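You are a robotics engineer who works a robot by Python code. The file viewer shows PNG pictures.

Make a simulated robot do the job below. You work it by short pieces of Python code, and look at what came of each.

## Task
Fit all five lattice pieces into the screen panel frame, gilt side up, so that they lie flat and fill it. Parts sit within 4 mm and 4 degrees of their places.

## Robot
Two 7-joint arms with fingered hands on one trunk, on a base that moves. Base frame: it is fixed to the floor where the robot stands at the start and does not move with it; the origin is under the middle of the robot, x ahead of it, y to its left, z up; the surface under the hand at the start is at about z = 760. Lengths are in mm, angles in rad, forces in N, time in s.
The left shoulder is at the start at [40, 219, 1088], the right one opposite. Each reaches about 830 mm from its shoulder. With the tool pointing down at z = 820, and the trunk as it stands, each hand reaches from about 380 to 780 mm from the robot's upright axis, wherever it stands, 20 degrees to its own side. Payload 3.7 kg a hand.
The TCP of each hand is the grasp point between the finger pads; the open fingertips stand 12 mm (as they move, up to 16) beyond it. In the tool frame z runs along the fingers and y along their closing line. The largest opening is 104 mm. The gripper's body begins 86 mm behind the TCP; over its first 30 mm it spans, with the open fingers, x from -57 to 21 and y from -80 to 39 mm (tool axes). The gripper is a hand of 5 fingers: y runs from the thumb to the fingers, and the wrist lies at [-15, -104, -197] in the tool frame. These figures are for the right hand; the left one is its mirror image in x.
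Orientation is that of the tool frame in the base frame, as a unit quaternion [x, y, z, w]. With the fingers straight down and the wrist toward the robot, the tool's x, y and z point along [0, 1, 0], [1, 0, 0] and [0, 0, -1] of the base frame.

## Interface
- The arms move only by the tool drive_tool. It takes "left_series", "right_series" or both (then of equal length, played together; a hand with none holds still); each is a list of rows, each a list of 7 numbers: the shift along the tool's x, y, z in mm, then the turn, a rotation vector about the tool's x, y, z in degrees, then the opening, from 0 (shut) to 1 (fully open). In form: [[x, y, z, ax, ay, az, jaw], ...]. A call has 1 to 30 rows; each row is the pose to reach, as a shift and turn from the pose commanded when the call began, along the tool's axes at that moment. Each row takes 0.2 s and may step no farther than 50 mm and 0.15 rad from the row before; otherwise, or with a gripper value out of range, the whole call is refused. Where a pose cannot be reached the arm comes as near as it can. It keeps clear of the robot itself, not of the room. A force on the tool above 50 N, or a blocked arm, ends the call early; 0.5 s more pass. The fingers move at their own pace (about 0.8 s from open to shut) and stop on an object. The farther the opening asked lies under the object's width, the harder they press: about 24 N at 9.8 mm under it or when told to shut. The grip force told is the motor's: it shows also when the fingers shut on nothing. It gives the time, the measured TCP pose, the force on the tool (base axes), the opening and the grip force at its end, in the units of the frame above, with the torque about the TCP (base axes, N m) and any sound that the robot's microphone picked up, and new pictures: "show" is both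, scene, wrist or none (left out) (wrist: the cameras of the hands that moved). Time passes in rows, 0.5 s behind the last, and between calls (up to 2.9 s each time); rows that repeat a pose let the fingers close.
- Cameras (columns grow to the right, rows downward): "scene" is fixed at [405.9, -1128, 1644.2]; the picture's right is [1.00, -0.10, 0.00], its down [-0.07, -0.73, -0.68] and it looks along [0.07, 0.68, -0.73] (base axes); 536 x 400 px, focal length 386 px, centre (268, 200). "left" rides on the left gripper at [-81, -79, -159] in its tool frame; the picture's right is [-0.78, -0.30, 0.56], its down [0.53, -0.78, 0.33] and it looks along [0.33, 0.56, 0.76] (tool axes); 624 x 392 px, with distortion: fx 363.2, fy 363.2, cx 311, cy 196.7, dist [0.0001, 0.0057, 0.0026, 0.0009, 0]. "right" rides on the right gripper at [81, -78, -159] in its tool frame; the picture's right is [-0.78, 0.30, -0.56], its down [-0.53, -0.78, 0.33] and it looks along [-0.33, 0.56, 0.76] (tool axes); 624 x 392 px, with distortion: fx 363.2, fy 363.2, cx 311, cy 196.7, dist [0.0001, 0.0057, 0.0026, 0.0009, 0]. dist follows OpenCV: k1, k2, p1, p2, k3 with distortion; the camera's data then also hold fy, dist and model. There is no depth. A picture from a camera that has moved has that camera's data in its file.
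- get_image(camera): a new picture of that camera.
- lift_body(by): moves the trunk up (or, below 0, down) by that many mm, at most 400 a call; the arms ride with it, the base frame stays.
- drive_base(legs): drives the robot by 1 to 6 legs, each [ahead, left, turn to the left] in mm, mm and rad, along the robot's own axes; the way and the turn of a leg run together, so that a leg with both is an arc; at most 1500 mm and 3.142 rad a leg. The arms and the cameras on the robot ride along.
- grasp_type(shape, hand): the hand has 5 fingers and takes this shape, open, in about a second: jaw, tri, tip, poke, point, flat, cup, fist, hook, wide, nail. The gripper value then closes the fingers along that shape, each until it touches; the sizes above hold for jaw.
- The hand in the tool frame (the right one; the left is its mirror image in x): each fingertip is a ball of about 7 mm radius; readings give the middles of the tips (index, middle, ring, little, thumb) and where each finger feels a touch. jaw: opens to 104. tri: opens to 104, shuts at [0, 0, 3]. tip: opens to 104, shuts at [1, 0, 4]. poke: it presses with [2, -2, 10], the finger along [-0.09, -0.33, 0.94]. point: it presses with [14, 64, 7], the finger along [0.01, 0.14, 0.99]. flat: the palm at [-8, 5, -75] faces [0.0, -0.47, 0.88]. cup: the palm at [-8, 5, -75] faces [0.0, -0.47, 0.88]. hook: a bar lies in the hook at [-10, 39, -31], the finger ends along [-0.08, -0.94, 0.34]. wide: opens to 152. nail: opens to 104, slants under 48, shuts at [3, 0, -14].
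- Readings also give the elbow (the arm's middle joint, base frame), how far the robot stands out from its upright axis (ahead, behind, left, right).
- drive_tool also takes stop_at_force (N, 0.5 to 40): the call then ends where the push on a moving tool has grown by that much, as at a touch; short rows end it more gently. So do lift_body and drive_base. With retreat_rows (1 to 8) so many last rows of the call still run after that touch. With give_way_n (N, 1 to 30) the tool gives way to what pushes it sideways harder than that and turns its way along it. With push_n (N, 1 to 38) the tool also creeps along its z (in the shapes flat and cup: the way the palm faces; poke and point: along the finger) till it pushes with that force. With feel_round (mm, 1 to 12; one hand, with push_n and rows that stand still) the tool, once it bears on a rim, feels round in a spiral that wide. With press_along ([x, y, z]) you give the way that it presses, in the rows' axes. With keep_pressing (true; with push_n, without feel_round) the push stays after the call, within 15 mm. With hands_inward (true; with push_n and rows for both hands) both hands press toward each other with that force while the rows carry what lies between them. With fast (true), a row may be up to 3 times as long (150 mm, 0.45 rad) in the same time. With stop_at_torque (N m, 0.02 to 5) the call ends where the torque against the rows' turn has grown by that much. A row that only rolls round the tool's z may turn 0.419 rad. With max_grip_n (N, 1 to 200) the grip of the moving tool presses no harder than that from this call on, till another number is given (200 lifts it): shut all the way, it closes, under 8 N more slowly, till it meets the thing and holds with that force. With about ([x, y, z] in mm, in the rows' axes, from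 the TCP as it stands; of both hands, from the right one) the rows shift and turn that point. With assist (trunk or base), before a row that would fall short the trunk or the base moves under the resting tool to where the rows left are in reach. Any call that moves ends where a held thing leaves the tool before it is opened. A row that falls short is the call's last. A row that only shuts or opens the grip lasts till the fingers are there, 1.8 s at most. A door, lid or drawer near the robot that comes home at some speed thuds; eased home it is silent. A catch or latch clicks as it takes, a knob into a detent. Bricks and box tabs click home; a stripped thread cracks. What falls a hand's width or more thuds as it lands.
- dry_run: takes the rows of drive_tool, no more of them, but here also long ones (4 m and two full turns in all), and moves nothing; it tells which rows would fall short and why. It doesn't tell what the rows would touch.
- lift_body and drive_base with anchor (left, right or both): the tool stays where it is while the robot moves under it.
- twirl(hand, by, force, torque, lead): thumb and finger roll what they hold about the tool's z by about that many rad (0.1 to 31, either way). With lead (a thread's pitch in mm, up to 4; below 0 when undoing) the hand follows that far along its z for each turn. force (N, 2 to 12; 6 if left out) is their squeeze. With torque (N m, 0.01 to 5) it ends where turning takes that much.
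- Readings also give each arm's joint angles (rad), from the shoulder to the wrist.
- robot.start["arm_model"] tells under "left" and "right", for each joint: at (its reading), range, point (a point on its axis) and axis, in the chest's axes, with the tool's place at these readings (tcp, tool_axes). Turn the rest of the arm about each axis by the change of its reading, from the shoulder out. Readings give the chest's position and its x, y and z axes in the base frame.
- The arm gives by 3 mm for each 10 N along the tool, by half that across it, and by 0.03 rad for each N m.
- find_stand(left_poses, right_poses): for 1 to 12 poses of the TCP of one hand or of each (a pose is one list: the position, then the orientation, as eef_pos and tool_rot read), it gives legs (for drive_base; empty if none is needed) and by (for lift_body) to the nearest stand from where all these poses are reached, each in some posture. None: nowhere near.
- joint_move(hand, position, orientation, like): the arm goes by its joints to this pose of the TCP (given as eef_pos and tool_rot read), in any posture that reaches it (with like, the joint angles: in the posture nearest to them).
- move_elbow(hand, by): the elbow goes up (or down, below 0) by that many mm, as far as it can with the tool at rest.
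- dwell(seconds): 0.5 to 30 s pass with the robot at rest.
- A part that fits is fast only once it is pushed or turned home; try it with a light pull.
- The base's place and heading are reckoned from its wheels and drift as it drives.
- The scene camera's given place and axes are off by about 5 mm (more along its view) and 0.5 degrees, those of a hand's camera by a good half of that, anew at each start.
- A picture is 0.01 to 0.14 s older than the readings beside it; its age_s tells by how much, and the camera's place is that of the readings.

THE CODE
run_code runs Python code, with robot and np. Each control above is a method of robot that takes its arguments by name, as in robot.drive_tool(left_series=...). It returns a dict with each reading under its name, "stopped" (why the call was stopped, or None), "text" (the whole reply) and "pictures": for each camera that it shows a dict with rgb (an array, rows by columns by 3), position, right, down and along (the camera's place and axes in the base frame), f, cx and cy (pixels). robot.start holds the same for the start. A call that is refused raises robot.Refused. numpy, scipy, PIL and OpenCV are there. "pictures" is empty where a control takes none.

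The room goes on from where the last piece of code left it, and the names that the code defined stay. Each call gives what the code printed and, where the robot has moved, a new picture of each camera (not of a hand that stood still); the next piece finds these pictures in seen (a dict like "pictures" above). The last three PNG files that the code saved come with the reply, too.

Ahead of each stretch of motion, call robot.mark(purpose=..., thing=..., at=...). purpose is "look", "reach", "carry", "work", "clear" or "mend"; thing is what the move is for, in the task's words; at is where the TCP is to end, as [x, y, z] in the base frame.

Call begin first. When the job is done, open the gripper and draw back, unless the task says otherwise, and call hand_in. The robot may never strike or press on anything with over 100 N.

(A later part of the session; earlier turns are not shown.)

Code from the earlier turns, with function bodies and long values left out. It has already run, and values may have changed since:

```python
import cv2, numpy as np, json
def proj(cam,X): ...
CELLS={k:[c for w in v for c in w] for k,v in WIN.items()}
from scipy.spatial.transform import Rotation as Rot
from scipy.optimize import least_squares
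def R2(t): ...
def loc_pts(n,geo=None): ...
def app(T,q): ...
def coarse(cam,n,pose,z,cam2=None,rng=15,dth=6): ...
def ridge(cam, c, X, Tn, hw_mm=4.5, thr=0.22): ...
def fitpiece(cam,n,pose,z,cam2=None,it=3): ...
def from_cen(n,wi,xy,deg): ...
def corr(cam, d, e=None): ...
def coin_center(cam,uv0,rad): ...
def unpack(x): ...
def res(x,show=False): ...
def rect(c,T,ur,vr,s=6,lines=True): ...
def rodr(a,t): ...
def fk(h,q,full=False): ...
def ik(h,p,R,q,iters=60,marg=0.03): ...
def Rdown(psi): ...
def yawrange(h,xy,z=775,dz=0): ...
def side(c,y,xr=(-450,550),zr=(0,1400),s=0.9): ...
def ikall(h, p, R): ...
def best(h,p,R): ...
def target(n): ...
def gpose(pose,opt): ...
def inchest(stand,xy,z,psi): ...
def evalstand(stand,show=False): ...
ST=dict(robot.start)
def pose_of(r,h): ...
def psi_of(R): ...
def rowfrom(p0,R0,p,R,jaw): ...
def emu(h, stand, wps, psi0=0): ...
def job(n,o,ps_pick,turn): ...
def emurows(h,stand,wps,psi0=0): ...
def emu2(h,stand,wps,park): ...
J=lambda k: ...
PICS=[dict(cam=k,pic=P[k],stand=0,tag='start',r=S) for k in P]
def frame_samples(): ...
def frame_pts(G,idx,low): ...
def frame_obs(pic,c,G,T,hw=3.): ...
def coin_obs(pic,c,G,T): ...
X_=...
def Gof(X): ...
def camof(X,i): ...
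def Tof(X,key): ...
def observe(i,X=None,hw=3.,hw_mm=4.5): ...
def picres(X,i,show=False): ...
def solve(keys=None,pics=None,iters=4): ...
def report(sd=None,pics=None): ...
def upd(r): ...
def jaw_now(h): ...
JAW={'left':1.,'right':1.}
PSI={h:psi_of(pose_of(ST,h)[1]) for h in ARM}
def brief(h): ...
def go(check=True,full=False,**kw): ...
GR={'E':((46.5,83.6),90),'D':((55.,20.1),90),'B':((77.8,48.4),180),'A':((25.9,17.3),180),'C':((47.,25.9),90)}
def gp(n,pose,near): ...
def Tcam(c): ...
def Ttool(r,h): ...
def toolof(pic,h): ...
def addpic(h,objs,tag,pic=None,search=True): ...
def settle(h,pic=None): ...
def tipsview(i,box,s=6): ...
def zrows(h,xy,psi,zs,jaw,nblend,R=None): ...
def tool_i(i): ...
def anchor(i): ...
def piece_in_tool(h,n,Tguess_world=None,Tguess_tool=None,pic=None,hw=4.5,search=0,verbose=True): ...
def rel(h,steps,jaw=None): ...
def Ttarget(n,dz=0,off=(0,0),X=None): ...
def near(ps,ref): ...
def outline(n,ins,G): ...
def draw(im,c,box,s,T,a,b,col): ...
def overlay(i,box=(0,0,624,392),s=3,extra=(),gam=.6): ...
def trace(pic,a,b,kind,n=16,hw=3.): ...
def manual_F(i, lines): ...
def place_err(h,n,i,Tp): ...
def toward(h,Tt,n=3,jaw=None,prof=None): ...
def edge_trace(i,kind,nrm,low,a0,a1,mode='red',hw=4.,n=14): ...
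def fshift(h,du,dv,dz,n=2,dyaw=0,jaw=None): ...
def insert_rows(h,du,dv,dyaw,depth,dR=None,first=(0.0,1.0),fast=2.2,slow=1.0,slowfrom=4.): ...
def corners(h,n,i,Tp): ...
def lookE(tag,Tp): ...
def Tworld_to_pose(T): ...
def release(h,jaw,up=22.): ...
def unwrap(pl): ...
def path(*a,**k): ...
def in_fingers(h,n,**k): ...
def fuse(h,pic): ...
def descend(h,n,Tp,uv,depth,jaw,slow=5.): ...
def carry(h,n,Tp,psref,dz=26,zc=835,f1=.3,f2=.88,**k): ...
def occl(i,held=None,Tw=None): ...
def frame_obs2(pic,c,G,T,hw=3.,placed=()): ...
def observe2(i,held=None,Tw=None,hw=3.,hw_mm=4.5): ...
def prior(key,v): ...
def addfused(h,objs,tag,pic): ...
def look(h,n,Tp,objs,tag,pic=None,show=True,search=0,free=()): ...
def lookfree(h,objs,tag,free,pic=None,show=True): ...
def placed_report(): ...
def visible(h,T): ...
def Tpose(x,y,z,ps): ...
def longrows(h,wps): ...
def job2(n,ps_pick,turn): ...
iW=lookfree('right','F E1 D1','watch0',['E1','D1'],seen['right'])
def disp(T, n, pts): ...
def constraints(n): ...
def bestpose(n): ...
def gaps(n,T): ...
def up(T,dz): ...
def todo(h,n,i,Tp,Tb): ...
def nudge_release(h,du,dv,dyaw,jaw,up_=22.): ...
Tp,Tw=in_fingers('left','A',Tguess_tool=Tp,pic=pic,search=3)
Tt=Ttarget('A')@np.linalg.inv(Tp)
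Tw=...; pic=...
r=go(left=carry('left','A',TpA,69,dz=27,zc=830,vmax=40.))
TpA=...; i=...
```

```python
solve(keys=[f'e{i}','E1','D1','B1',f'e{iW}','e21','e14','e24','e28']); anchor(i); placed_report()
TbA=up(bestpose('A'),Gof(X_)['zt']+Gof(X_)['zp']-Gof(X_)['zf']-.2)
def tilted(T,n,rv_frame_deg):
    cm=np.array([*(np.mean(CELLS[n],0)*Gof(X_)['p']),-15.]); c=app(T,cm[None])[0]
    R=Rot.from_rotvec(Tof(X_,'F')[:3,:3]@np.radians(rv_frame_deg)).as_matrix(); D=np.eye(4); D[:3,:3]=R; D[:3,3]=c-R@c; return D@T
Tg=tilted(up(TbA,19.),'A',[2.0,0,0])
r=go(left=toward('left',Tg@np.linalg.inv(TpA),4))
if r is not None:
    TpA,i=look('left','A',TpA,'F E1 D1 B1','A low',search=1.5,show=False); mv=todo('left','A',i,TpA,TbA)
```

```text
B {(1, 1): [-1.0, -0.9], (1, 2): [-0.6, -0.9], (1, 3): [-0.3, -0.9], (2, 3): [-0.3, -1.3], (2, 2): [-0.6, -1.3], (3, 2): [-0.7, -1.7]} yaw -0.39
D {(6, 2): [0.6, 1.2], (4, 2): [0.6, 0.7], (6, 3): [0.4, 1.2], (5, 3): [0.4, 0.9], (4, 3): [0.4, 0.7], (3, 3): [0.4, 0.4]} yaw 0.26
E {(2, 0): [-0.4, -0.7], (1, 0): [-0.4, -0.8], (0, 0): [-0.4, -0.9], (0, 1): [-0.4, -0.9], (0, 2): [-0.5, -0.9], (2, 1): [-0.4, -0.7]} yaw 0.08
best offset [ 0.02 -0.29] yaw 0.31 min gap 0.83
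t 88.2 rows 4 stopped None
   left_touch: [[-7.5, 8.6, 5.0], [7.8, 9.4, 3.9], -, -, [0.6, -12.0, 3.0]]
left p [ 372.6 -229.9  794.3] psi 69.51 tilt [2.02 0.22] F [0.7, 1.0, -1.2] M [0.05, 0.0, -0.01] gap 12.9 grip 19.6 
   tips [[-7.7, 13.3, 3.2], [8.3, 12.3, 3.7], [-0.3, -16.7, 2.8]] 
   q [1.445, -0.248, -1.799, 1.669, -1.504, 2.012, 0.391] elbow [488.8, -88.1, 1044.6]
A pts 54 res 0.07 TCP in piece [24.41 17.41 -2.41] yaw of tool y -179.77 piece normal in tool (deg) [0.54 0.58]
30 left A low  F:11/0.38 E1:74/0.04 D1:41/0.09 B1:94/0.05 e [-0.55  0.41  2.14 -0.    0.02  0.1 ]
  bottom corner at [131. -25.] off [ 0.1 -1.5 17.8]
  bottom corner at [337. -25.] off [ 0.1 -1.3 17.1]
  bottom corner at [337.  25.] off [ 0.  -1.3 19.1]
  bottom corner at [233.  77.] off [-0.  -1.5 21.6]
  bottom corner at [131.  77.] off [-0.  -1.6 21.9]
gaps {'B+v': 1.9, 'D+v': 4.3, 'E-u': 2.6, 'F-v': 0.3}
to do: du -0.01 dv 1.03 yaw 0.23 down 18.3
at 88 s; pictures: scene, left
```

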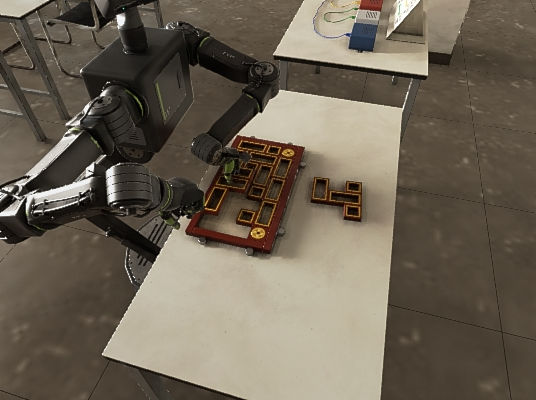

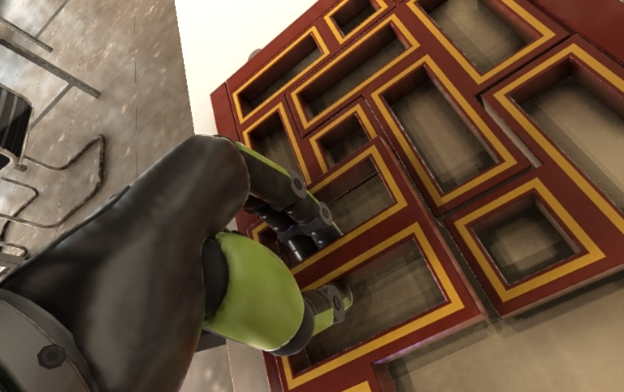

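```python
def sink(h,du,dv,dyaw,ds,nb=2,dR=None):
    p0,R0=pose_of(ST,h); lat=Tof(X_,'F')[:3,:3]@[du,dv,0]; rv=Rot.from_matrix(R0.T@Rot.from_euler('z',dyaw,degrees=True).as_matrix()@R0).as_rotvec()
    rows=[]
    for k,d in enumerate(ds):
        a=min(1,(k+1)/nb); R=R0@Rot.from_rotvec(rv*a).as_matrix()
        if dR is not None: R=Rot.from_rotvec(dR[k]).as_matrix()@R
        rows.append(rowfrom(p0,R0,p0+lat*a-[0,0,d],R,JAW[h]))
    return dict(rows=rows,psi=PSI[h],jaw=JAW[h])
r=go(left=sink('left',0,1.0,.2,[0.2,1.2,2.8,4.5]),stop_at_force=3.0,check=False)
TpA,i=look('left','A',TpA,'F E1 D1 B1','A edge in',search=1.5,show=False); mv=todo('left','A',i,TpA,TbA)
```

```text
t 89.4 rows 4 stopped None
   left_touch: [[-9.3, 8.0, 3.6], [8.0, 8.8, 4.0], -, -, [0.1, -11.6, 3.1]]
left p [ 373.8 -230.4  790.5] psi 69.97 tilt [ 1.8  -0.32] F [-0.1, 0.8, -1.0] M [0.05, -0.03, 0.04] gap 12.8 grip 19.9 
   tips [[-9.2, 12.8, 4.7], [8.3, 12.3, 3.7], [-0.3, -16.7, 2.8]] 
   q [1.44, -0.244, -1.806, 1.663, -1.513, 2.0, 0.391] elbow [485.7, -88.6, 1044.0]
A pts 54 res 0.05 TCP in piece [24.37 16.97 -2.43] yaw of tool y -178.98 piece normal in tool (deg) [0.95 0.65]
31 left A edge in  F:11/0.34 E1:74/0.07 D1:41/0.07 B1:92/0.05 e [-0.5   1.1   0.66  0.    0.01  0.15]
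  bottom corner at [131. -25.] off [ 0.2  0.4 12.8]
  bottom corner at [337. -25.] off [ 0.2 -0.4 13.7]
  bottom corner at [337.  25.] off [ 0.3 -0.4 16.1]
  bottom corner at [233.  77.] off [ 0.5 -0.1 18.2]
  bottom corner at [131.  77.] off [ 0.5  0.3 17.7]
gaps {'B+v': 0.3, 'D+v': 2.7, 'E-u': 2.7, 'F-v': 1.5}
to do: du -0.28 dv -0.64 yaw 0.52 down 14.3
at 89 s; pictures: scene, left
```

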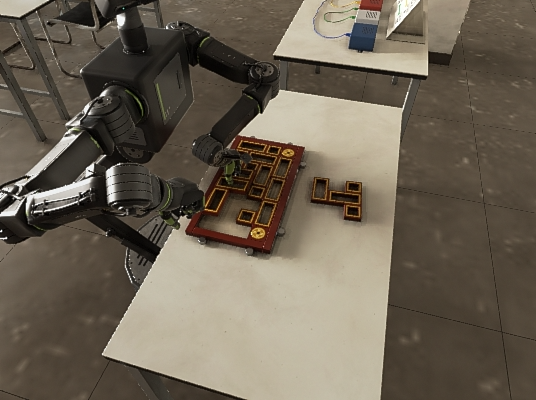

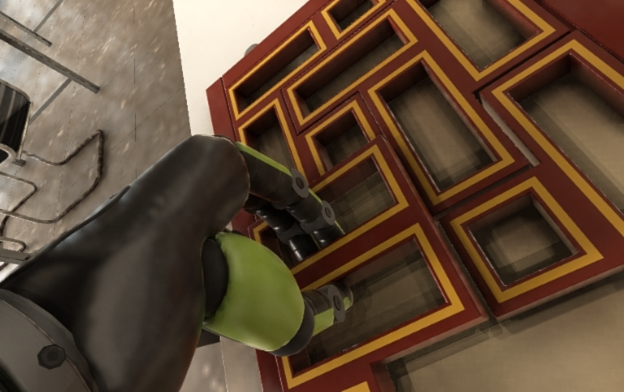

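```python
ds=[0,0.8,2.6,4.8,7.0,9.2,11.2,12.4,13.4,14.4,15.4,16.4]; ua=Tof(X_,'F')[:3,0]
dR=[-ua*np.radians(2.3)*np.clip((d-2.6)/8.,0,1) for d in ds]
r=go(left=sink('left',-.7,-1.5,.15,ds,2,dR),stop_at_force=3.5)
TpA,i=look('left','A',TpA,'F E1 D1 B1','A down',search=1.5); mv=todo('left','A',i,TpA,TbA)
```

```text
t 92.5 rows 12 stopped stopped in row 12 (left hand): the force on the tool changed by as much as was asked; the commanded pose now lies on the row's line, as far along as the tool got
   left_touch: [[-9.4, 9.4, 4.4], [7.6, 8.9, 4.0], -, -, [-0.8, -11.5, 2.0]]
left p [ 372.9 -230.5  776.2] psi 70.07 tilt [-0.35  0.64] F [2.7, -1.1, 0.8] M [-0.01, 0.04, -0.03] gap 12.9 grip 19.8 
   tips [[-9.8, 13.0, 3.8], [8.3, 12.3, 3.7], [-0.3, -16.7, 2.8]] 
   q [1.396, -0.241, -1.806, 1.627, -1.534, 2.007, 0.351] elbow [487.5, -87.8, 1031.9]
A pts 54 res 0.06 TCP in piece [24.38 16.54 -2.45] yaw of tool y -179.10 piece normal in tool (deg) [0.46 0.55]
32 left A down  F:10/0.59 E1:76/0.10 D1:40/0.07 B1:80/1.00 e [-0.08  0.38  1.28 -0.04  0.08  0.05]
  bottom corner at [131. -25.] off [ 1.2 -0.7  1.1]
  bottom corner at [337. -25.] off [ 1.2 -0.4  1.2]
  bottom corner at [337.  25.] off [ 1.1 -0.4  1.2]
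  bottom corner at [233.  77.] off [ 1.1 -0.6  1.2]
  bottom corner at [131.  77.] off [ 1.1 -0.7  1.1]
gaps {'B+v': 1.0, 'D+v': 3.4, 'E-u': 3.7, 'F-v': 1.1}
to do: du -1.14 dv 0.16 yaw 0.21 down 0.3
at 92 s; pictures: scene, left, a.png
```

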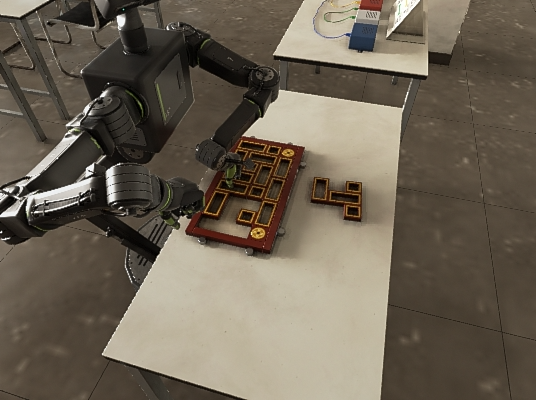

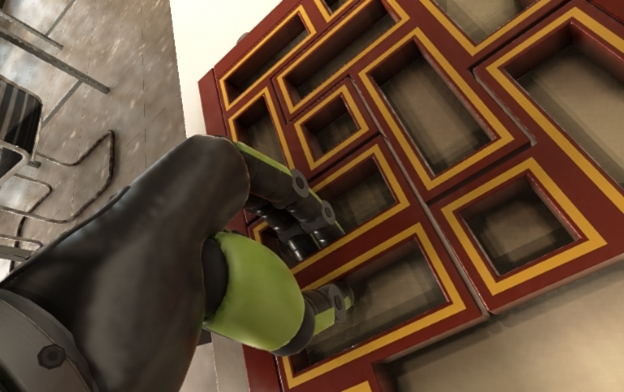

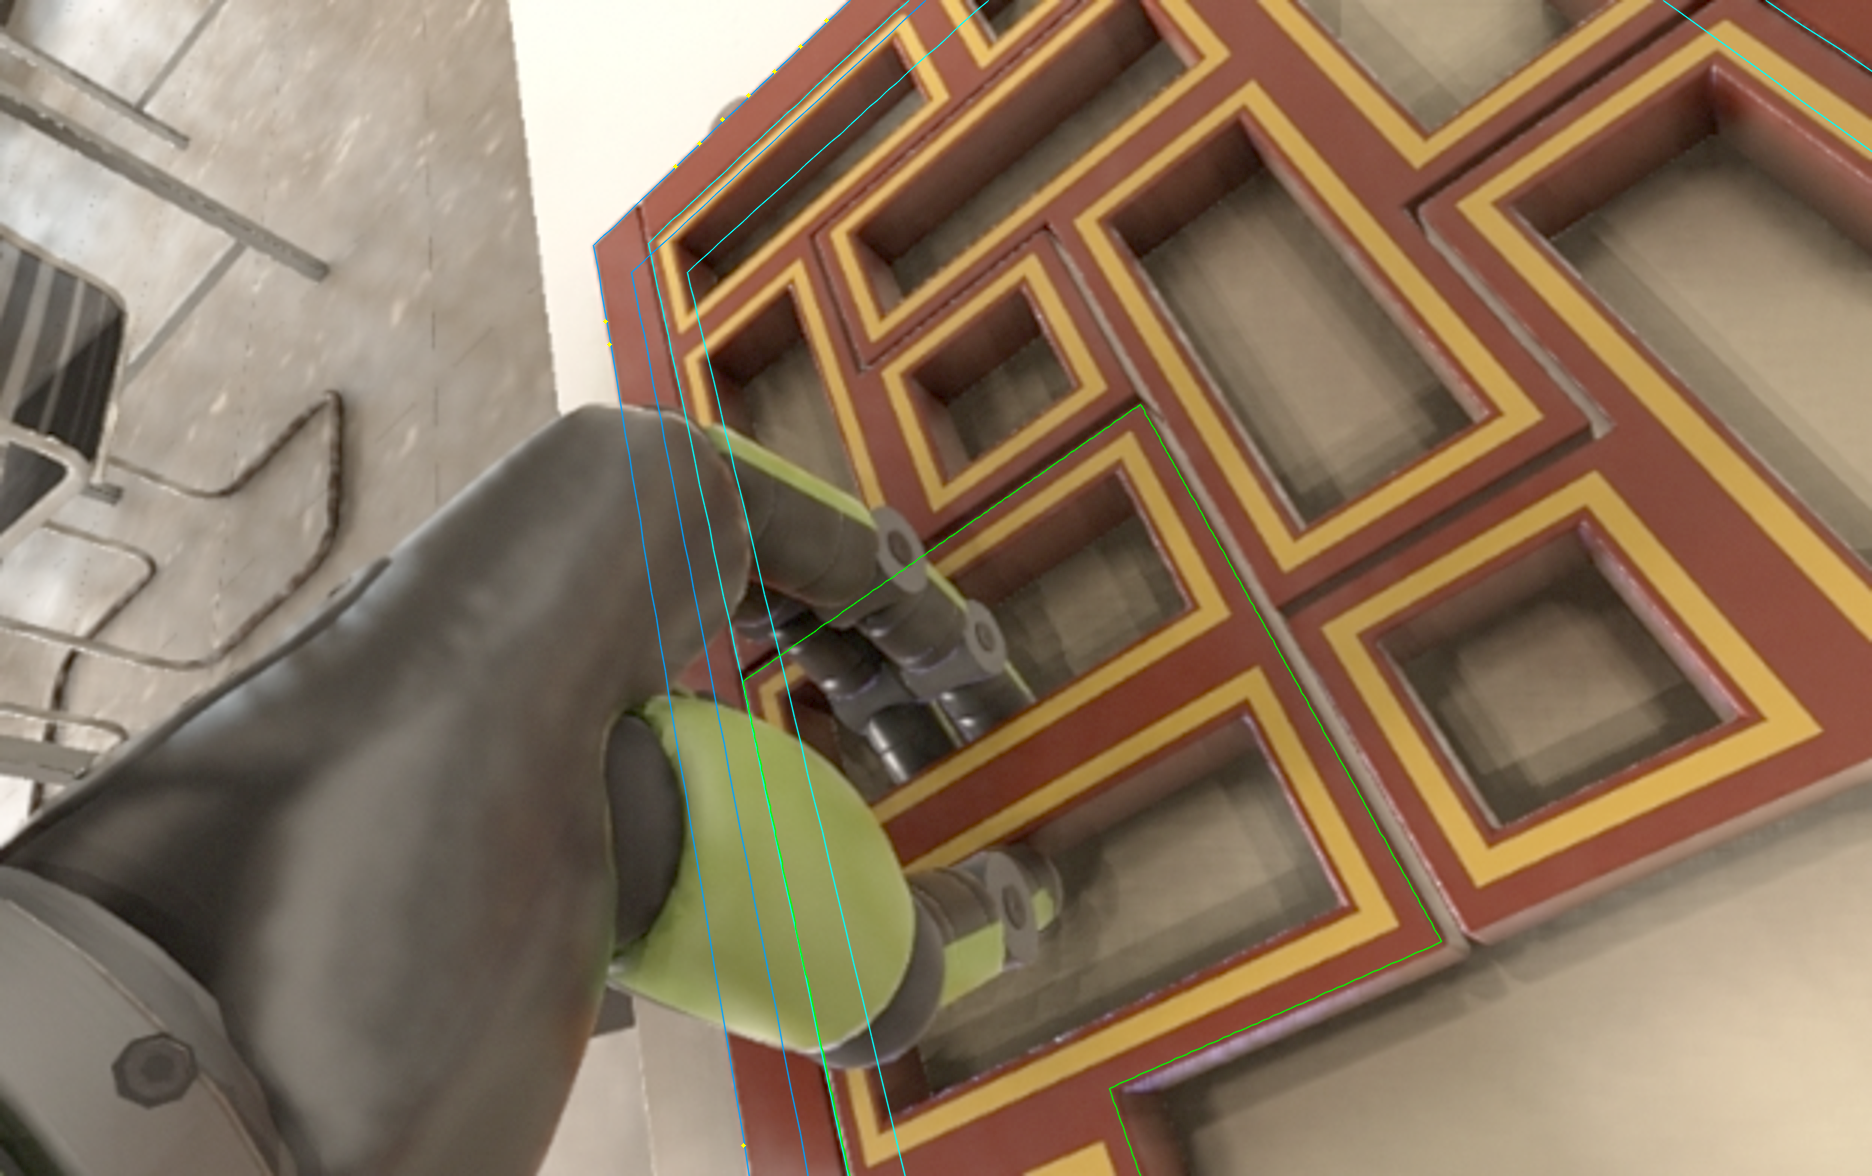

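```python
r=go(left=fshift('left',-2.3,0.5,0.3,n=2),check=False)
X_['A1']=Tworld_to_pose(TbA); p0=np.array(ST['left_eef_pos'])
robot.mark(purpose='clear',thing='lattice piece A',at=[float(p0[0]),float(p0[1]),800.])
r=go(left=release('left',.27,up=24),check=False)
PLACED=['E','D','B','A']
# B may have been pushed: drop its older observations
for o in PICS:
    if 'obs' in o: o['obs'].pop('B1',None)
i=lookfree('left','F E1 D1 B1 A1','A released',['B1','A1'],show=False)
iW=lookfree('right','F E1 D1 B1 A1','watch1',['B1','A1'])
solve(keys=['A1','B1',f'e{i}',f'e{iW}'],pics=[i,iW]); picres(X_,i,True); picres(X_,iW,True); anchor(i); placed_report()
```

```text
t 93.3 rows 2 stopped None
   left_touch: [[-9.3, 8.8, 4.4], [8.3, 9.1, 4.1], -, -, [-0.6, -11.6, 2.9]]
left p [ 373.8 -228.3  777.6] psi 69.71 tilt [-0.42  0.89] F [0.1, -1.6, -0.5] M [0.02, -0.03, -0.06] gap 13.2 grip 19.4 
   tips [[-9.8, 13.0, 3.8], [8.3, 12.3, 3.7], [-0.2, -18.0, 2.8]] 
   q [1.398, -0.232, -1.806, 1.637, -1.532, 2.005, 0.347] elbow [489.4, -82.4, 1030.1]
t 95.1 rows 4 stopped None
left p [ 373.5 -227.   800.1] psi 69.96 tilt [-0.24  0.62] F [0.5, -0.3, 0.4] M [0.03, -0.02, -0.01] gap 28.4 grip 0.1 
   tips [[-9.9, 21.2, 5.0], [8.9, 22.1, 3.7], [-1.4, -21.5, 2.9]] 
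   q [1.449, -0.229, -1.778, 1.665, -1.477, 2.018, 0.365] elbow [488.8, -86.3, 1050.2]
33 left A released  F:11/0.21 E1:83/0.08 D1:39/0.09 B1:93/0.05 A1:44/0.05 e [ 0.73 -0.36  0.61 -0.05 -0.    0.18]
34 right watch1  coin0:0.21 F:84/0.24 E1:17/0.12 D1:102/0.09 B1:67/0.15 A1:94/0.08 e [-0.17  0.87  0.58 -0.06 -0.03  0.01]
33 left A released  F:11/0.23 E1:83/0.08 D1:39/0.10 B1:93/0.06 A1:44/0.08 e [ 0.73 -0.39  0.58 -0.04 -0.01  0.19]
34 right watch1  coin0:0.21 F:84/0.24 E1:17/0.12 D1:102/0.09 B1:67/0.15 A1:94/0.08 e [-0.16  0.87  0.55 -0.06 -0.03  0.01]
A {(3, 0): [-1.3, -0.3], (3, 1): [-1.4, -0.3], (4, 0): [-1.3, -0.2], (4, 1): [-1.4, -0.2], (5, 0): [-1.3, -0.1], (6, 0): [-1.3, -0.0]} yaw 0.10
B {(1, 1): [-0.3, -0.6], (1, 2): [-0.5, -0.6], (1, 3): [-0.8, -0.6], (2, 3): [-0.8, -0.3], (2, 2): [-0.5, -0.3], (3, 2): [-0.5, -0.1]} yaw 0.26
D {(6, 2): [0.6, 1.2], (4, 2): [0.6, 0.7], (6, 3): [0.4, 1.2], (5, 3): [0.4, 0.9], (4, 3): [0.4, 0.7], (3, 3): [0.4, 0.4]} yaw 0.26
E {(2, 0): [-0.4, -0.7], (1, 0): [-0.4, -0.8], (0, 0): [-0.4, -0.9], (0, 1): [-0.4, -0.9], (0, 2): [-0.5, -0.9], (2, 1): [-0.4, -0.7]} yaw 0.08
at 95 s; pictures: scene, left, a.png
```

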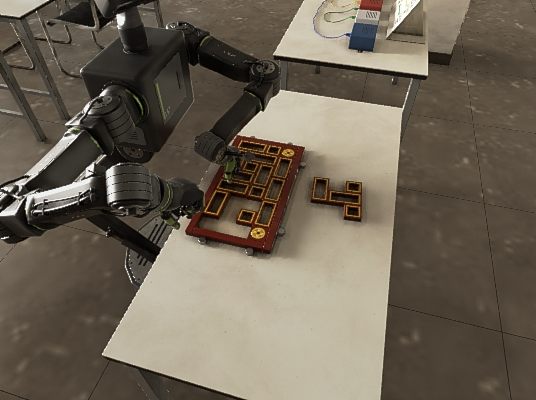

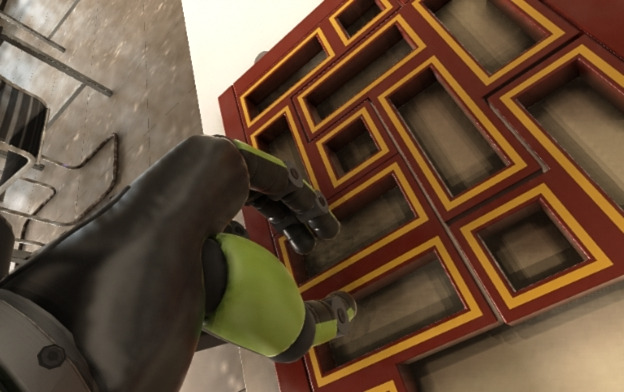

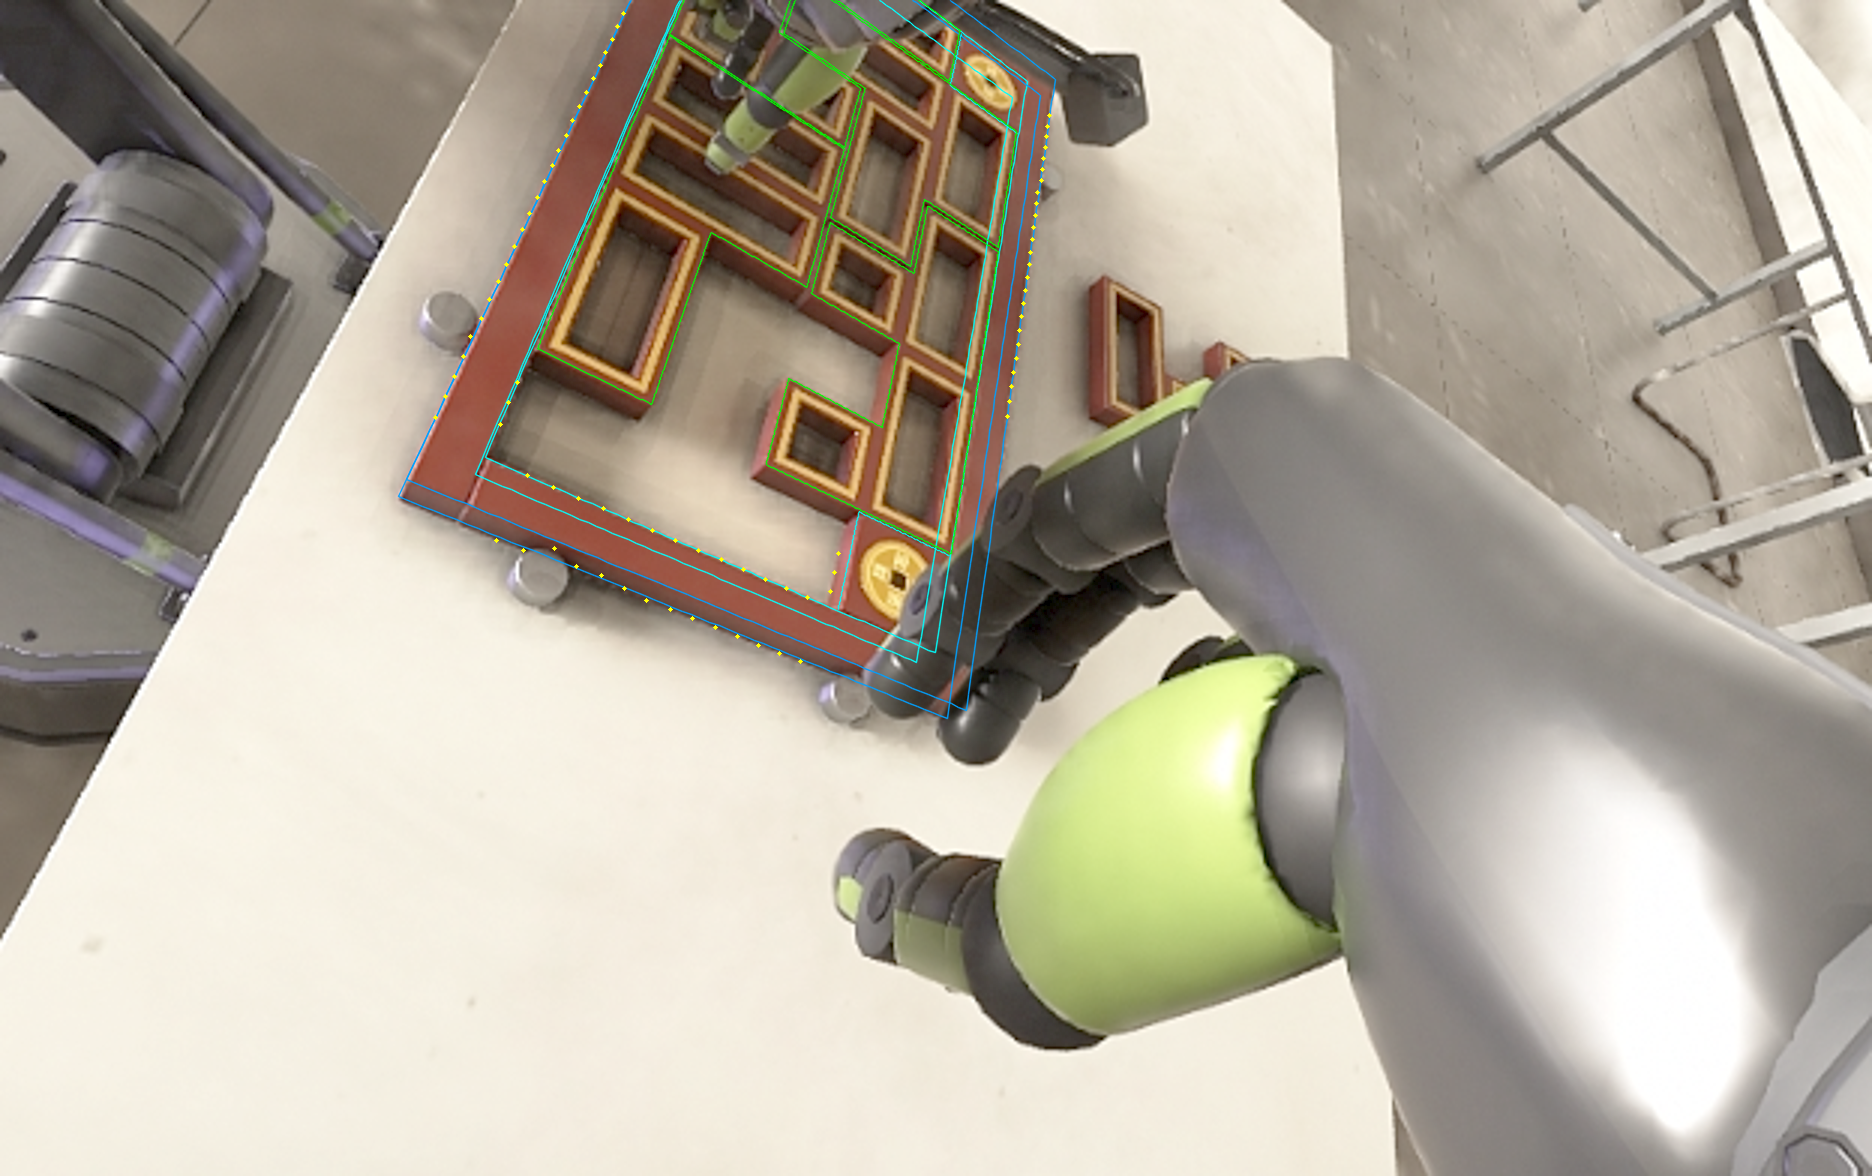

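```python
GR['C']=((47.5,26.0),90); xc,pc=gp('C',X_['C0'],-15); zt=Gof(X_)['zt']
robot.mark(purpose='reach',thing='lattice piece C',at=[*map(float,xc),zt-2])
p0=np.array(ST['left_eef_pos']); pe=np.array([*xc,zt+62]); ps0=PSI['left']
r=go(left=path('left',[[*(p0+(pe-p0)*.15)[:2],820,ps0+(pc-ps0)*.15],[*pe,pc]],.27))
if r is not None:
    r=upd(robot.grasp_type(shape='tip',hand='left')); JAW['left']=1.; print(r['left_fingertips'],r['left_finger_gap'])
    pic=robot.get_image(camera='left')['pictures']['left']
    Tp,Tw=in_fingers('left','C',Tguess_world=Tof(X_,'C0'),pic=pic,search=6); fuse('left',pic)
    g=app(Ttool(ST,'left')@Tp,np.array([[*GR['C'][0],0]]))[0]
    r=go(left=path('left',[[g[0],g[1],g[2]+23,pc]],.27,n=6,jawspan=(0,.6)))
    pic=robot.get_image(camera='left')['pictures']['left']
    Tp,Tw=in_fingers('left','C',Tguess_world=Tw,pic=pic,search=4.5); print(ST['left_fingertips'])
```

```text
t 98.4 rows 14 stopped None
left p [ 666.9 -317.2  837. ] psi -15.44 tilt [-0.41 -0.03] F [0.3, 0.2, -0.8] M [-0.01, 0.04, -0.03] gap 28.2 grip 0.0 
   tips [[-9.9, 21.2, 5.0], [8.5, 20.9, 4.2], [-1.4, -21.5, 2.9]] 
   q [1.62, 0.115, -1.819, 1.333, -2.119, 1.21, -1.676] elbow [542.7, 11.2, 1096.5]
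[[-0.1, 57.8, 2.7], [9.4, -4.3, -44.1], [25.3, -7.0, -56.6], [37.1, -8.7, -61.5], [-0.3, -59.0, 2.1]] 95.5
C pts 89 res 0.05 TCP in piece [48.64 27.36 60.87] yaw of tool y 89.94 piece normal in tool (deg) [-0.09 -0.43]
t 101.1 rows 6 stopped None
left p [ 666.5 -317.   797.6] psi -15.27 tilt [ 0.16 -0.02] F [0.9, 1.0, -0.3] M [-0.01, 0.0, 0.03] gap 28.5 grip 0.1 
   tips [[0.6, 18.2, 4.0], [9.3, -4.2, -48.3], [-0.1, -21.7, 3.0]] 
   q [1.557, 0.099, -1.861, 1.309, -2.187, 1.164, -1.63] elbow [539.8, 8.0, 1077.2]
C pts 72 res 0.05 TCP in piece [48.45 26.33 22.7 ] yaw of tool y 89.88 piece normal in tool (deg) [0.06 0.13]
[[0.6, 18.2, 4.0], [9.3, -4.2, -48.3], [25.3, -7.0, -56.6], [37.1, -8.7, -61.5], [-0.1, -21.7, 3.0]]
at 101 s; pictures: scene, left
```

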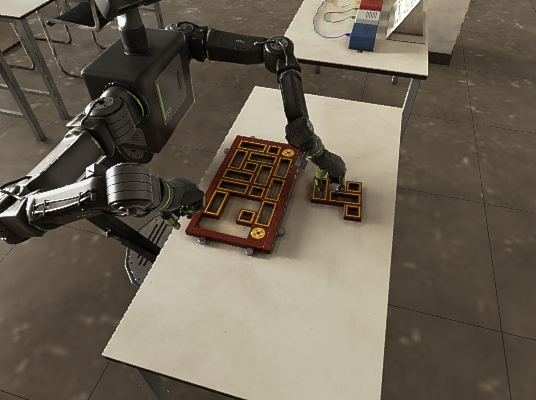

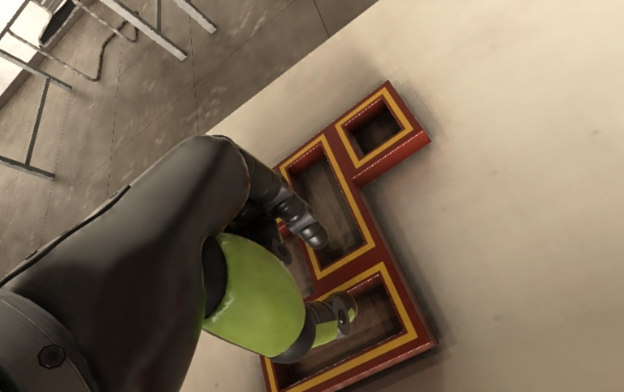

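```python
GR['C']=((48.,27.3),90); fuse('left',seen['left'])
r=go(left=descend('left','C',Tp,GR['C'][0],2.0,.31),stop_at_force=3.0)
pic=robot.get_image(camera='left')['pictures']['left']
Tp,Tw=in_fingers('left','C',Tguess_world=Tw,pic=pic,search=3)
```

```text
to [ 668.5 -316.7  774.2] -15.213086459146709 rows 8 2
t 103.2 rows 8 stopped None
left p [ 669.7 -314.2  774.3] psi -14.86 tilt [0.02 0.16] F [0.5, -1.1, 0.4] M [0.04, 0.0, -0.02] gap 32.9 grip 0.1 
   tips [[0.4, 22.8, 3.5], [9.3, -4.2, -48.3], [0.5, -24.0, 3.0]] 
   q [1.517, 0.091, -1.883, 1.279, -2.218, 1.134, -1.611] elbow [539.2, 8.3, 1062.5]
C pts 72 res 0.06 TCP in piece [45.66 27.68 -1.28] yaw of tool y 90.34 piece normal in tool (deg) [0.09 0.01]
at 103 s; pictures: scene, left
```

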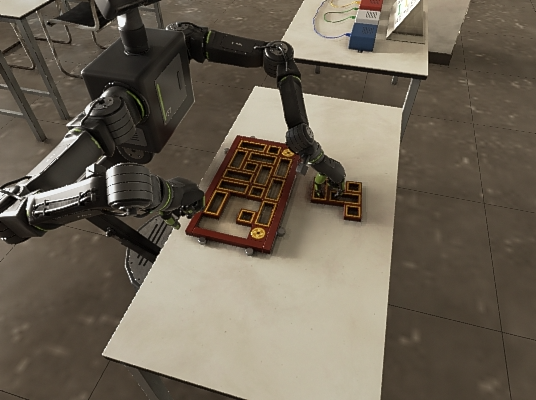

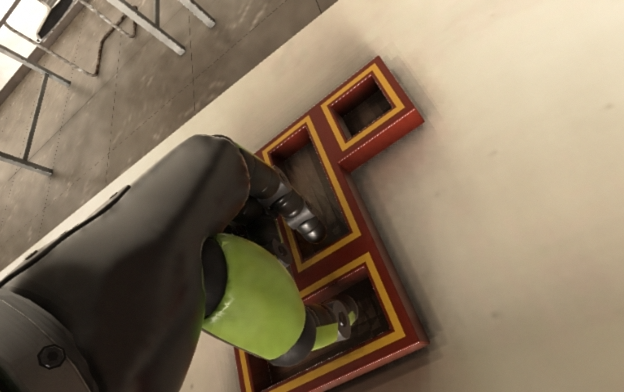

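```python
r=go(left=rel('left',[[-.3,-.2,.7],[-.4,-.3,.9]],0.),max_grip_n=16,check=False)
if r['left_finger_force']<10: r=go(left=rel('left',[[0,0,0]],0.),check=False)
pic=robot.get_image(camera='left')['pictures']['left']
Tp,Tw=in_fingers('left','C',Tguess_tool=Tp,pic=pic,search=3)
Tt=Ttarget('C')@np.linalg.inv(Tp)
robot.mark(purpose='carry',thing='lattice piece C',at=[*map(float,Tt[:3,3])])
if r['left_finger_force']>10:
    r=go(left=rel('left',[[0,0,-3],[0,0,-10],[0,0,-20],[0,0,-30]]),check=False)
    pic=robot.get_image(camera='left')['pictures']['left']
    TpC,Tw=piece_in_tool('left','C',Tguess_tool=Tp,pic=pic,search=3)
```

```text
t 104.9 rows 2 stopped None
   left_touch: [[-1.7, 9.3, 3.7], -, -, -, [0.1, -12.5, 3.0]]
left p [ 669.  -315.8  773. ] psi -14.79 tilt [0.09 0.07] F [0.2, 0.4, 1.4] M [0.02, -0.02, 0.03] gap 16.9 grip 15.8 
   tips [[-1.9, 12.7, 4.9], [9.0, -4.0, -53.2], [-0.1, -17.8, 3.2]] 
   q [1.513, 0.087, -1.883, 1.274, -2.22, 1.136, -1.607] elbow [537.3, 3.3, 1063.5]
C pts 75 res 0.05 TCP in piece [44.69 27.12 -2.05] yaw of tool y 92.34 piece normal in tool (deg) [0.12 0.1 ]
t 106.2 rows 4 stopped None
   left_touch: [[-1.9, 9.5, 4.0], -, -, -, [-0.9, -11.3, 3.0]]
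left p [ 667.4 -313.8  801. ] psi -14.79 tilt [0.02 0.16] F [-0.3, 0.0, -0.4] M [0.01, 0.03, -0.02] gap 16.5 grip 15.8 
   tips [[-2.7, 13.6, 4.5], [8.9, -2.2, -58.3], [0.3, -16.0, 1.8]] 
   q [1.566, 0.108, -1.859, 1.321, -2.18, 1.175, -1.625] elbow [543.6, 12.5, 1082.1]
C pts 74 res 0.06 TCP in piece [44.41 26.6  -1.78] yaw of tool y 94.08 piece normal in tool (deg) [1.25 1.93]
at 106 s; pictures: scene, left
```

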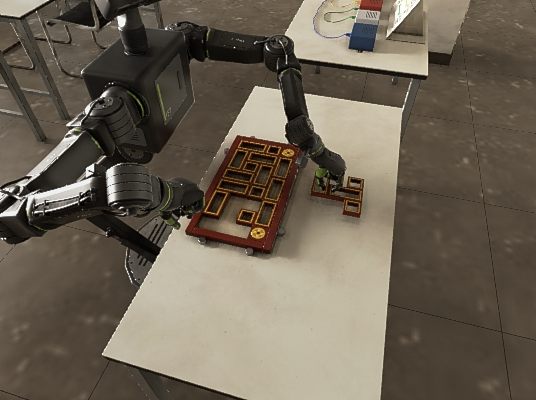

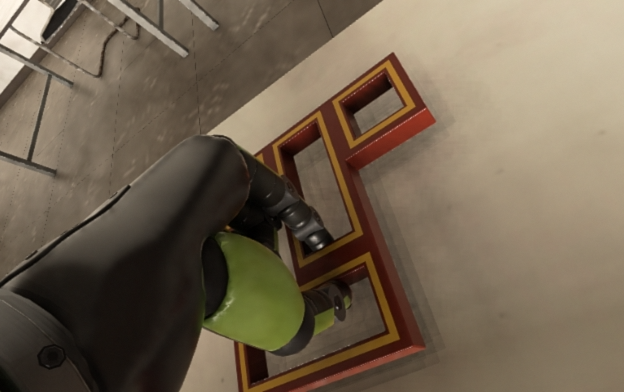

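```python
fuse('left',seen['left'])
r=go(left=carry('left','C',TpC,-108,dz=30,zc=830,f1=.15,f2=.85,wmax=7.))
if r is not None:
    TpC,i=look('left','C',TpC,'F D1 A1 B1','hoverC-place',search=4.5)
    TbC=up(bestpose('C'),Gof(X_)['zt']+Gof(X_)['zp']-Gof(X_)['zf']-.2); mv=todo('left','C',i,TpC,TbC)
```

```text
to [ 375.744 -344.705  806.773] -106.77263754279342
t 109.8 rows 16 stopped None
   left_touch: [[-2.7, 10.4, 4.0], -, -, -, [-3.8, -10.8, 3.4]]
left p [ 378.7 -346.   808.8] psi -107.16 tilt [ 0.86 -1.98] F [-0.9, 0.6, 0.0] M [0.05, 0.03, -0.01] gap 16.5 grip 16.2 
   tips [[-2.7, 13.6, 4.5], [8.9, -2.2, -58.3], [-2.5, -15.7, 3.5]] 
   q [1.651, 0.093, -1.923, 1.862, -1.895, 0.578, -2.721] elbow [541.1, 8.1, 1106.5]
C pts 73 res 0.05 TCP in piece [43.38 26.67 -1.52] yaw of tool y 89.03 piece normal in tool (deg) [2.47 2.2 ]
35 left hoverC-place  F:13/0.33 A1:47/0.10 e [ 0.99 -0.72 -0.    0.07  0.02  0.01]
  bottom corner at [389. 129.] off [-5.4  8.6 29.3]
  bottom corner at [235. 129.] off [-4.9 -4.  30.7]
  bottom corner at [235.  27.] off [ 3.5 -3.7 32.5]
  bottom corner at [339. -25.] off [ 7.5  5.1 32.5]
  bottom corner at [389. -25.] off [ 7.3  9.2 32.1]
best offset [-0.01  0.2 ] yaw -0.25 min gap 1.52
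gaps {'A-u': 3.0, 'A-v': -1.4, 'D+u': 3.8, 'D+v': -1.2, 'D-u': -3.6, 'F+u': -5.5, 'F+v': -6.9, 'F-v': 6.8}
to do: du -0.56 dv -0.11 yaw -4.97 down 30.3
at 110 s; pictures: scene, left, a.png
```

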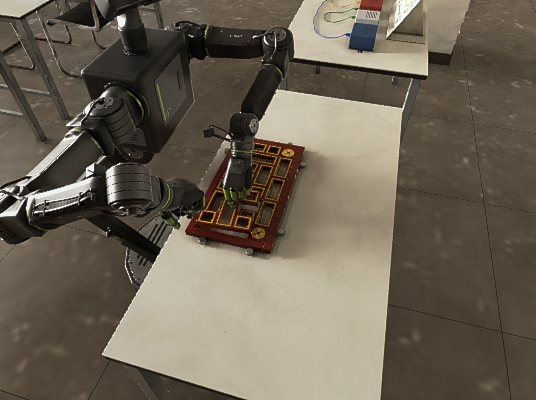

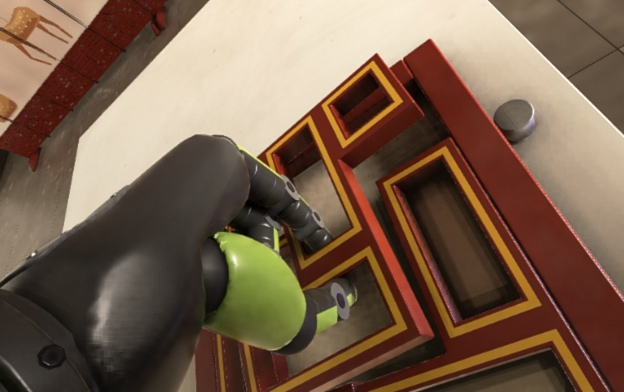

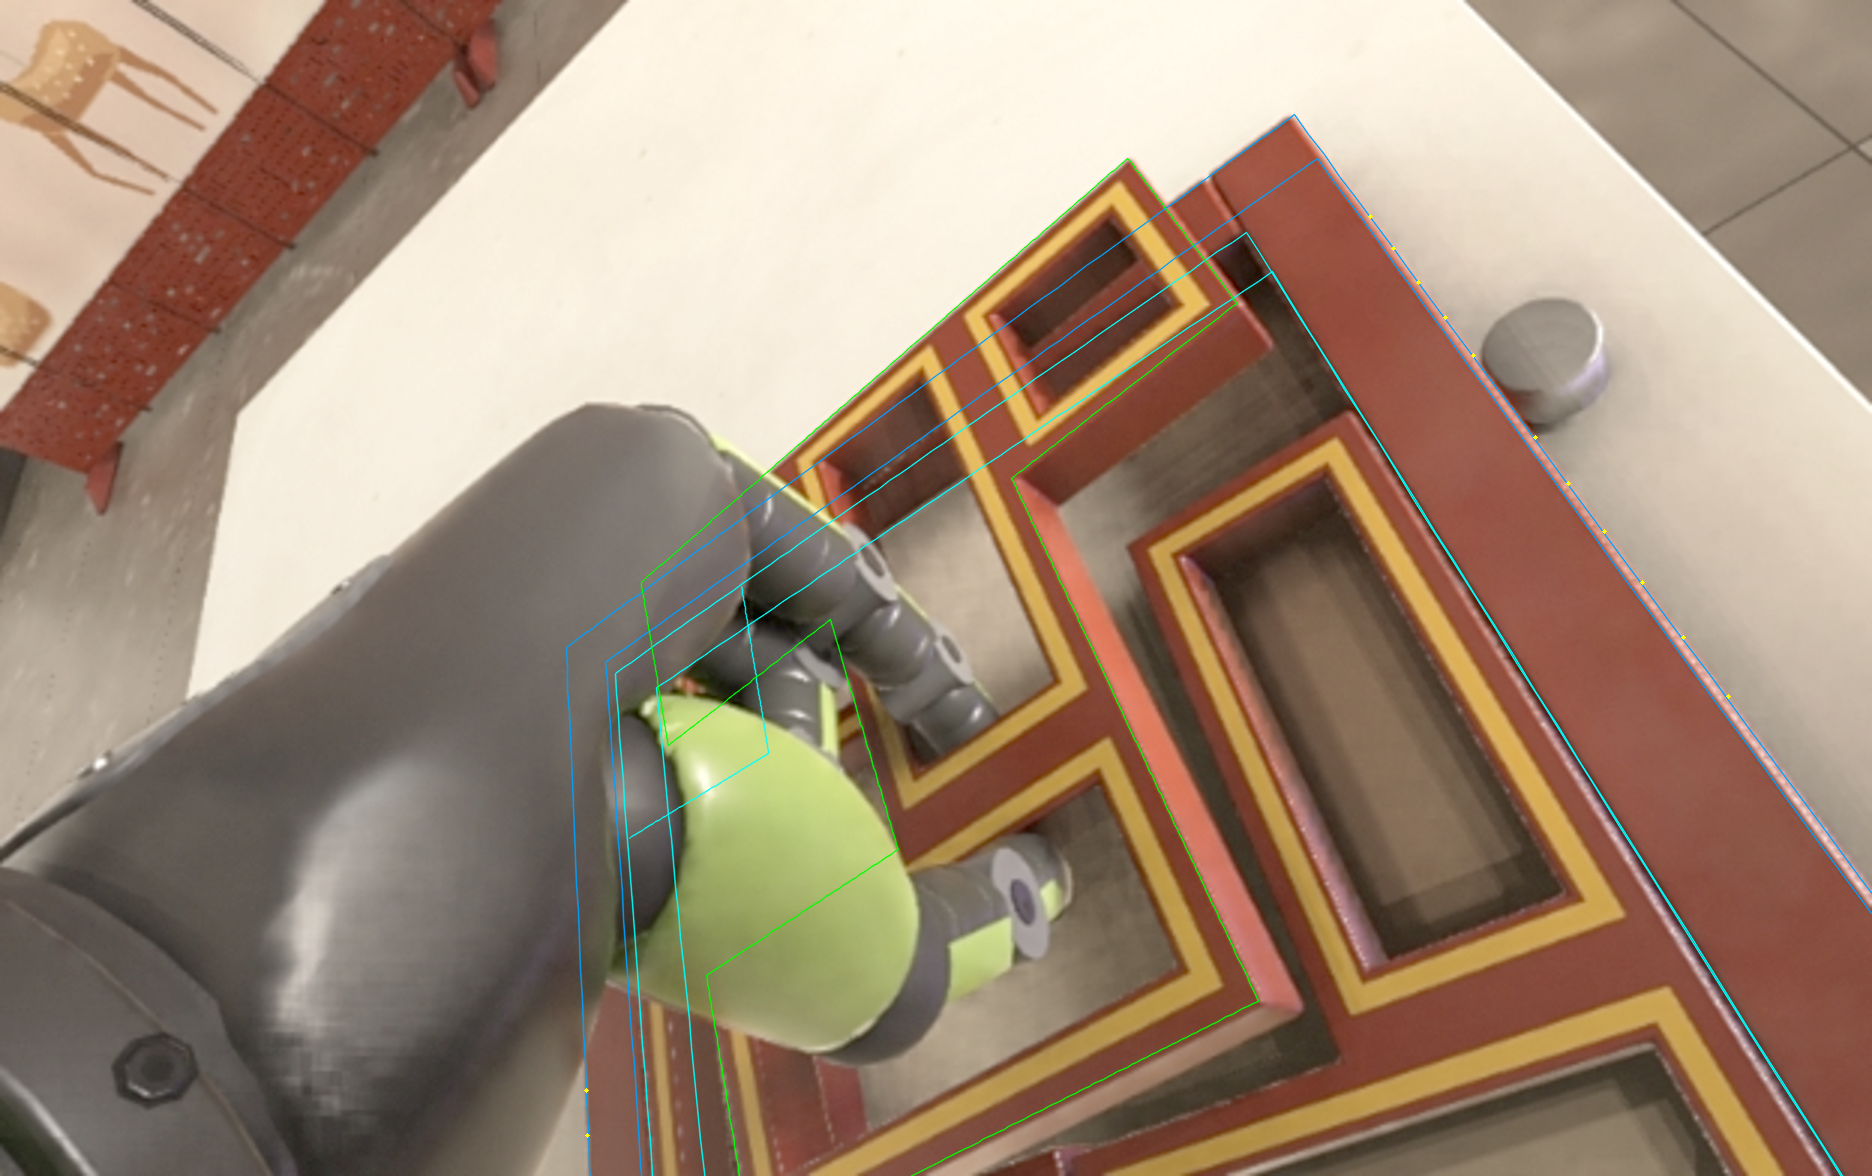

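```python
r=go(left=toward('left',up(TbC,20.)@np.linalg.inv(TpC),5))
if r is not None:
    TpC,i=look('left','C',TpC,'F D1 A1','C low',search=3,show=False); mv=todo('left','C',i,TpC,TbC)
```

```text
t 111.1 rows 5 stopped None
   left_touch: [[-2.5, 9.6, 5.0], -, -, -, [-3.0, -10.4, 2.9]]
left p [ 377.2 -344.   797.8] psi -112.20 tilt [ 1.52 -2.98] F [-0.3, -0.2, -0.9] M [0.01, 0.02, -0.02] gap 16.5 grip 15.7 
   tips [[-2.7, 13.6, 4.5], [8.9, -2.2, -58.3], [-2.5, -15.7, 3.5]] 
   q [1.641, 0.094, -1.953, 1.845, -1.838, 0.522, -2.871] elbow [540.0, 8.7, 1102.2]
C pts 73 res 0.04 TCP in piece [43.36 26.66 -1.53] yaw of tool y 89.03 piece normal in tool (deg) [2.38 2.23]
36 left C low  F:14/0.55 A1:52/0.15 e [-0.35 -0.34  0.32 -0.02 -0.02  0.06]
  bottom corner at [389. 129.] off [-1.1 -1.  21.1]
  bottom corner at [235. 129.] off [-1.1 -0.2 21.1]
  bottom corner at [235.  27.] off [-1.7 -0.2 20.8]
  bottom corner at [339. -25.] off [-1.9 -0.7 20.7]
  bottom corner at [389. -25.] off [-1.9 -1.  20.7]
gaps {'A-u': 1.5, 'A-v': 1.5, 'D+u': 3.8, 'D+v': 3.2, 'D-u': 0.1, 'F+u': 3.0, 'F+v': 2.6, 'F-v': 0.9}
to do: du 1.48 dv 0.80 yaw 0.05 down 20.0
at 111 s; pictures: scene, left
```

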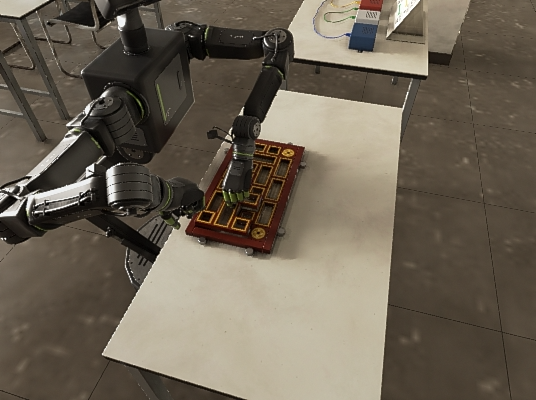

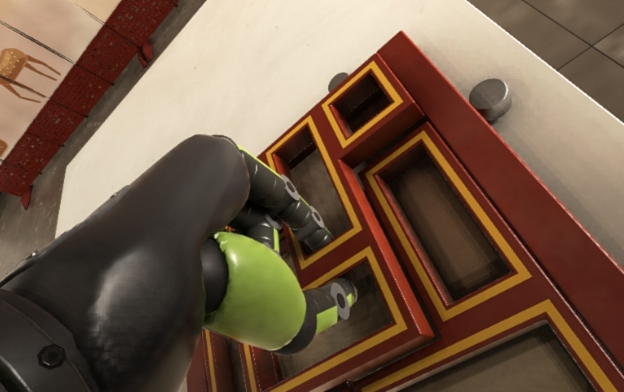

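```python
r=go(left=sink('left',mv[0],mv[1],mv[2],[1.2,2.6]),stop_at_force=3.0,check=False)
TpC,i=look('left','C',TpC,'F D1 A1','C low2',search=1.5,show=False); mv=todo('left','C',i,TpC,TbC)
def watch(n,Tw,tag):
    pic=robot.get_image(camera='right')['pictures']['right']; j=addfused('right','F D1 A1 B1',tag,pic); X_[f'e{j}']=X_[f'e{j}']*0
    for hw in(5.,2.):
        observe2(j,n,Tw,hw=hw,hw_mm=4.5); solve(keys=[f'e{j}'],pics=[j])
    picres(X_,j,True); c=camof(X_,j); q,t=loc_pts(n,Gof(X_)); T=Tw
    for it in range(3):
        idx,m,nn=ridge(pic,c,app(T,q),t@T[:3,:3].T); cm=app(T,np.array([[*(np.mean(CELLS[n],0)*52),0]]))[0]
        def mk(v):
            D=np.eye(4); D[:2,:2]=R2(v[2]); D[:2,3]=cm[:2]+v[:2]-R2(v[2])@cm[:2]; return D@T
        rr=least_squares(lambda v:((proj(c,app(mk(v),q[idx]))-m)*nn).sum(1),np.zeros(3),loss='cauchy',f_scale=.3,x_scale=[1,1,.01]); T=mk(rr.x)
    print('watch pts',len(idx),'res %.2f'%(1.48*np.median(np.abs(rr.fun)))); gaps(n,T); overlay(j,(120,0,380,260),6,extra=[(n,T,(0,255,0))]).save('a.png'); PICS[j]['obs']={}; return T
Tw2=watch('C',tool_i(i)@TpC,'watchC')
```

```text
t 111.8 rows 2 stopped None
   left_touch: [[-3.0, 9.8, 4.3], -, -, -, [-2.9, -11.2, 3.0]]
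left p [ 377.8 -344.7  793.7] psi -112.20 tilt [ 1.52 -2.98] F [-0.6, -0.3, -0.5] M [0.03, -0.01, -0.01] gap 16.5 grip 15.9 
   tips [[-2.7, 13.6, 4.5], [8.9, -2.2, -58.3], [-2.5, -15.7, 3.5]] 
   q [1.634, 0.087, -1.958, 1.833, -1.836, 0.518, -2.876] elbow [538.7, 6.2, 1099.3]
C pts 73 res 0.04 TCP in piece [43.38 26.65 -1.49] yaw of tool y 88.97 piece normal in tool (deg) [2.48 2.24]
37 left C low2  F:13/0.43 A1:51/0.10 e [ 0.73 -1.12  0.66 -0.1  -0.02  0.07]
  bottom corner at [389. 129.] off [-0.   0.9 17.7]
  bottom corner at [235. 129.] off [-0.   1.3 17.7]
  bottom corner at [235.  27.] off [-0.3  1.3 17.6]
  bottom corner at [339. -25.] off [-0.5  1.  17.4]
  bottom corner at [389. -25.] off [-0.5  0.9 17.4]
gaps {'A-u': 3.0, 'A-v': 3.2, 'D+u': 2.7, 'D+v': 1.7, 'D-u': 1.3, 'F+u': 1.9, 'F+v': 0.8, 'F-v': 2.7}
to do: du 0.22 dv -0.80 yaw -0.09 down 16.7
38 right watchC  F:63/0.28 D1:33/0.18 A1:80/0.08 e [ 0.14  0.38 -0.1   0.01 -0.04  0.06]
watch pts 85 res 0.09
gaps {'A-u': 2.9, 'A-v': 3.1, 'D+u': 2.9, 'D+v': 1.7, 'D-u': 1.1, 'F+u': 2.0, 'F+v': 0.9, 'F-v': 2.6}
at 112 s; pictures: scene, left, a.png
```

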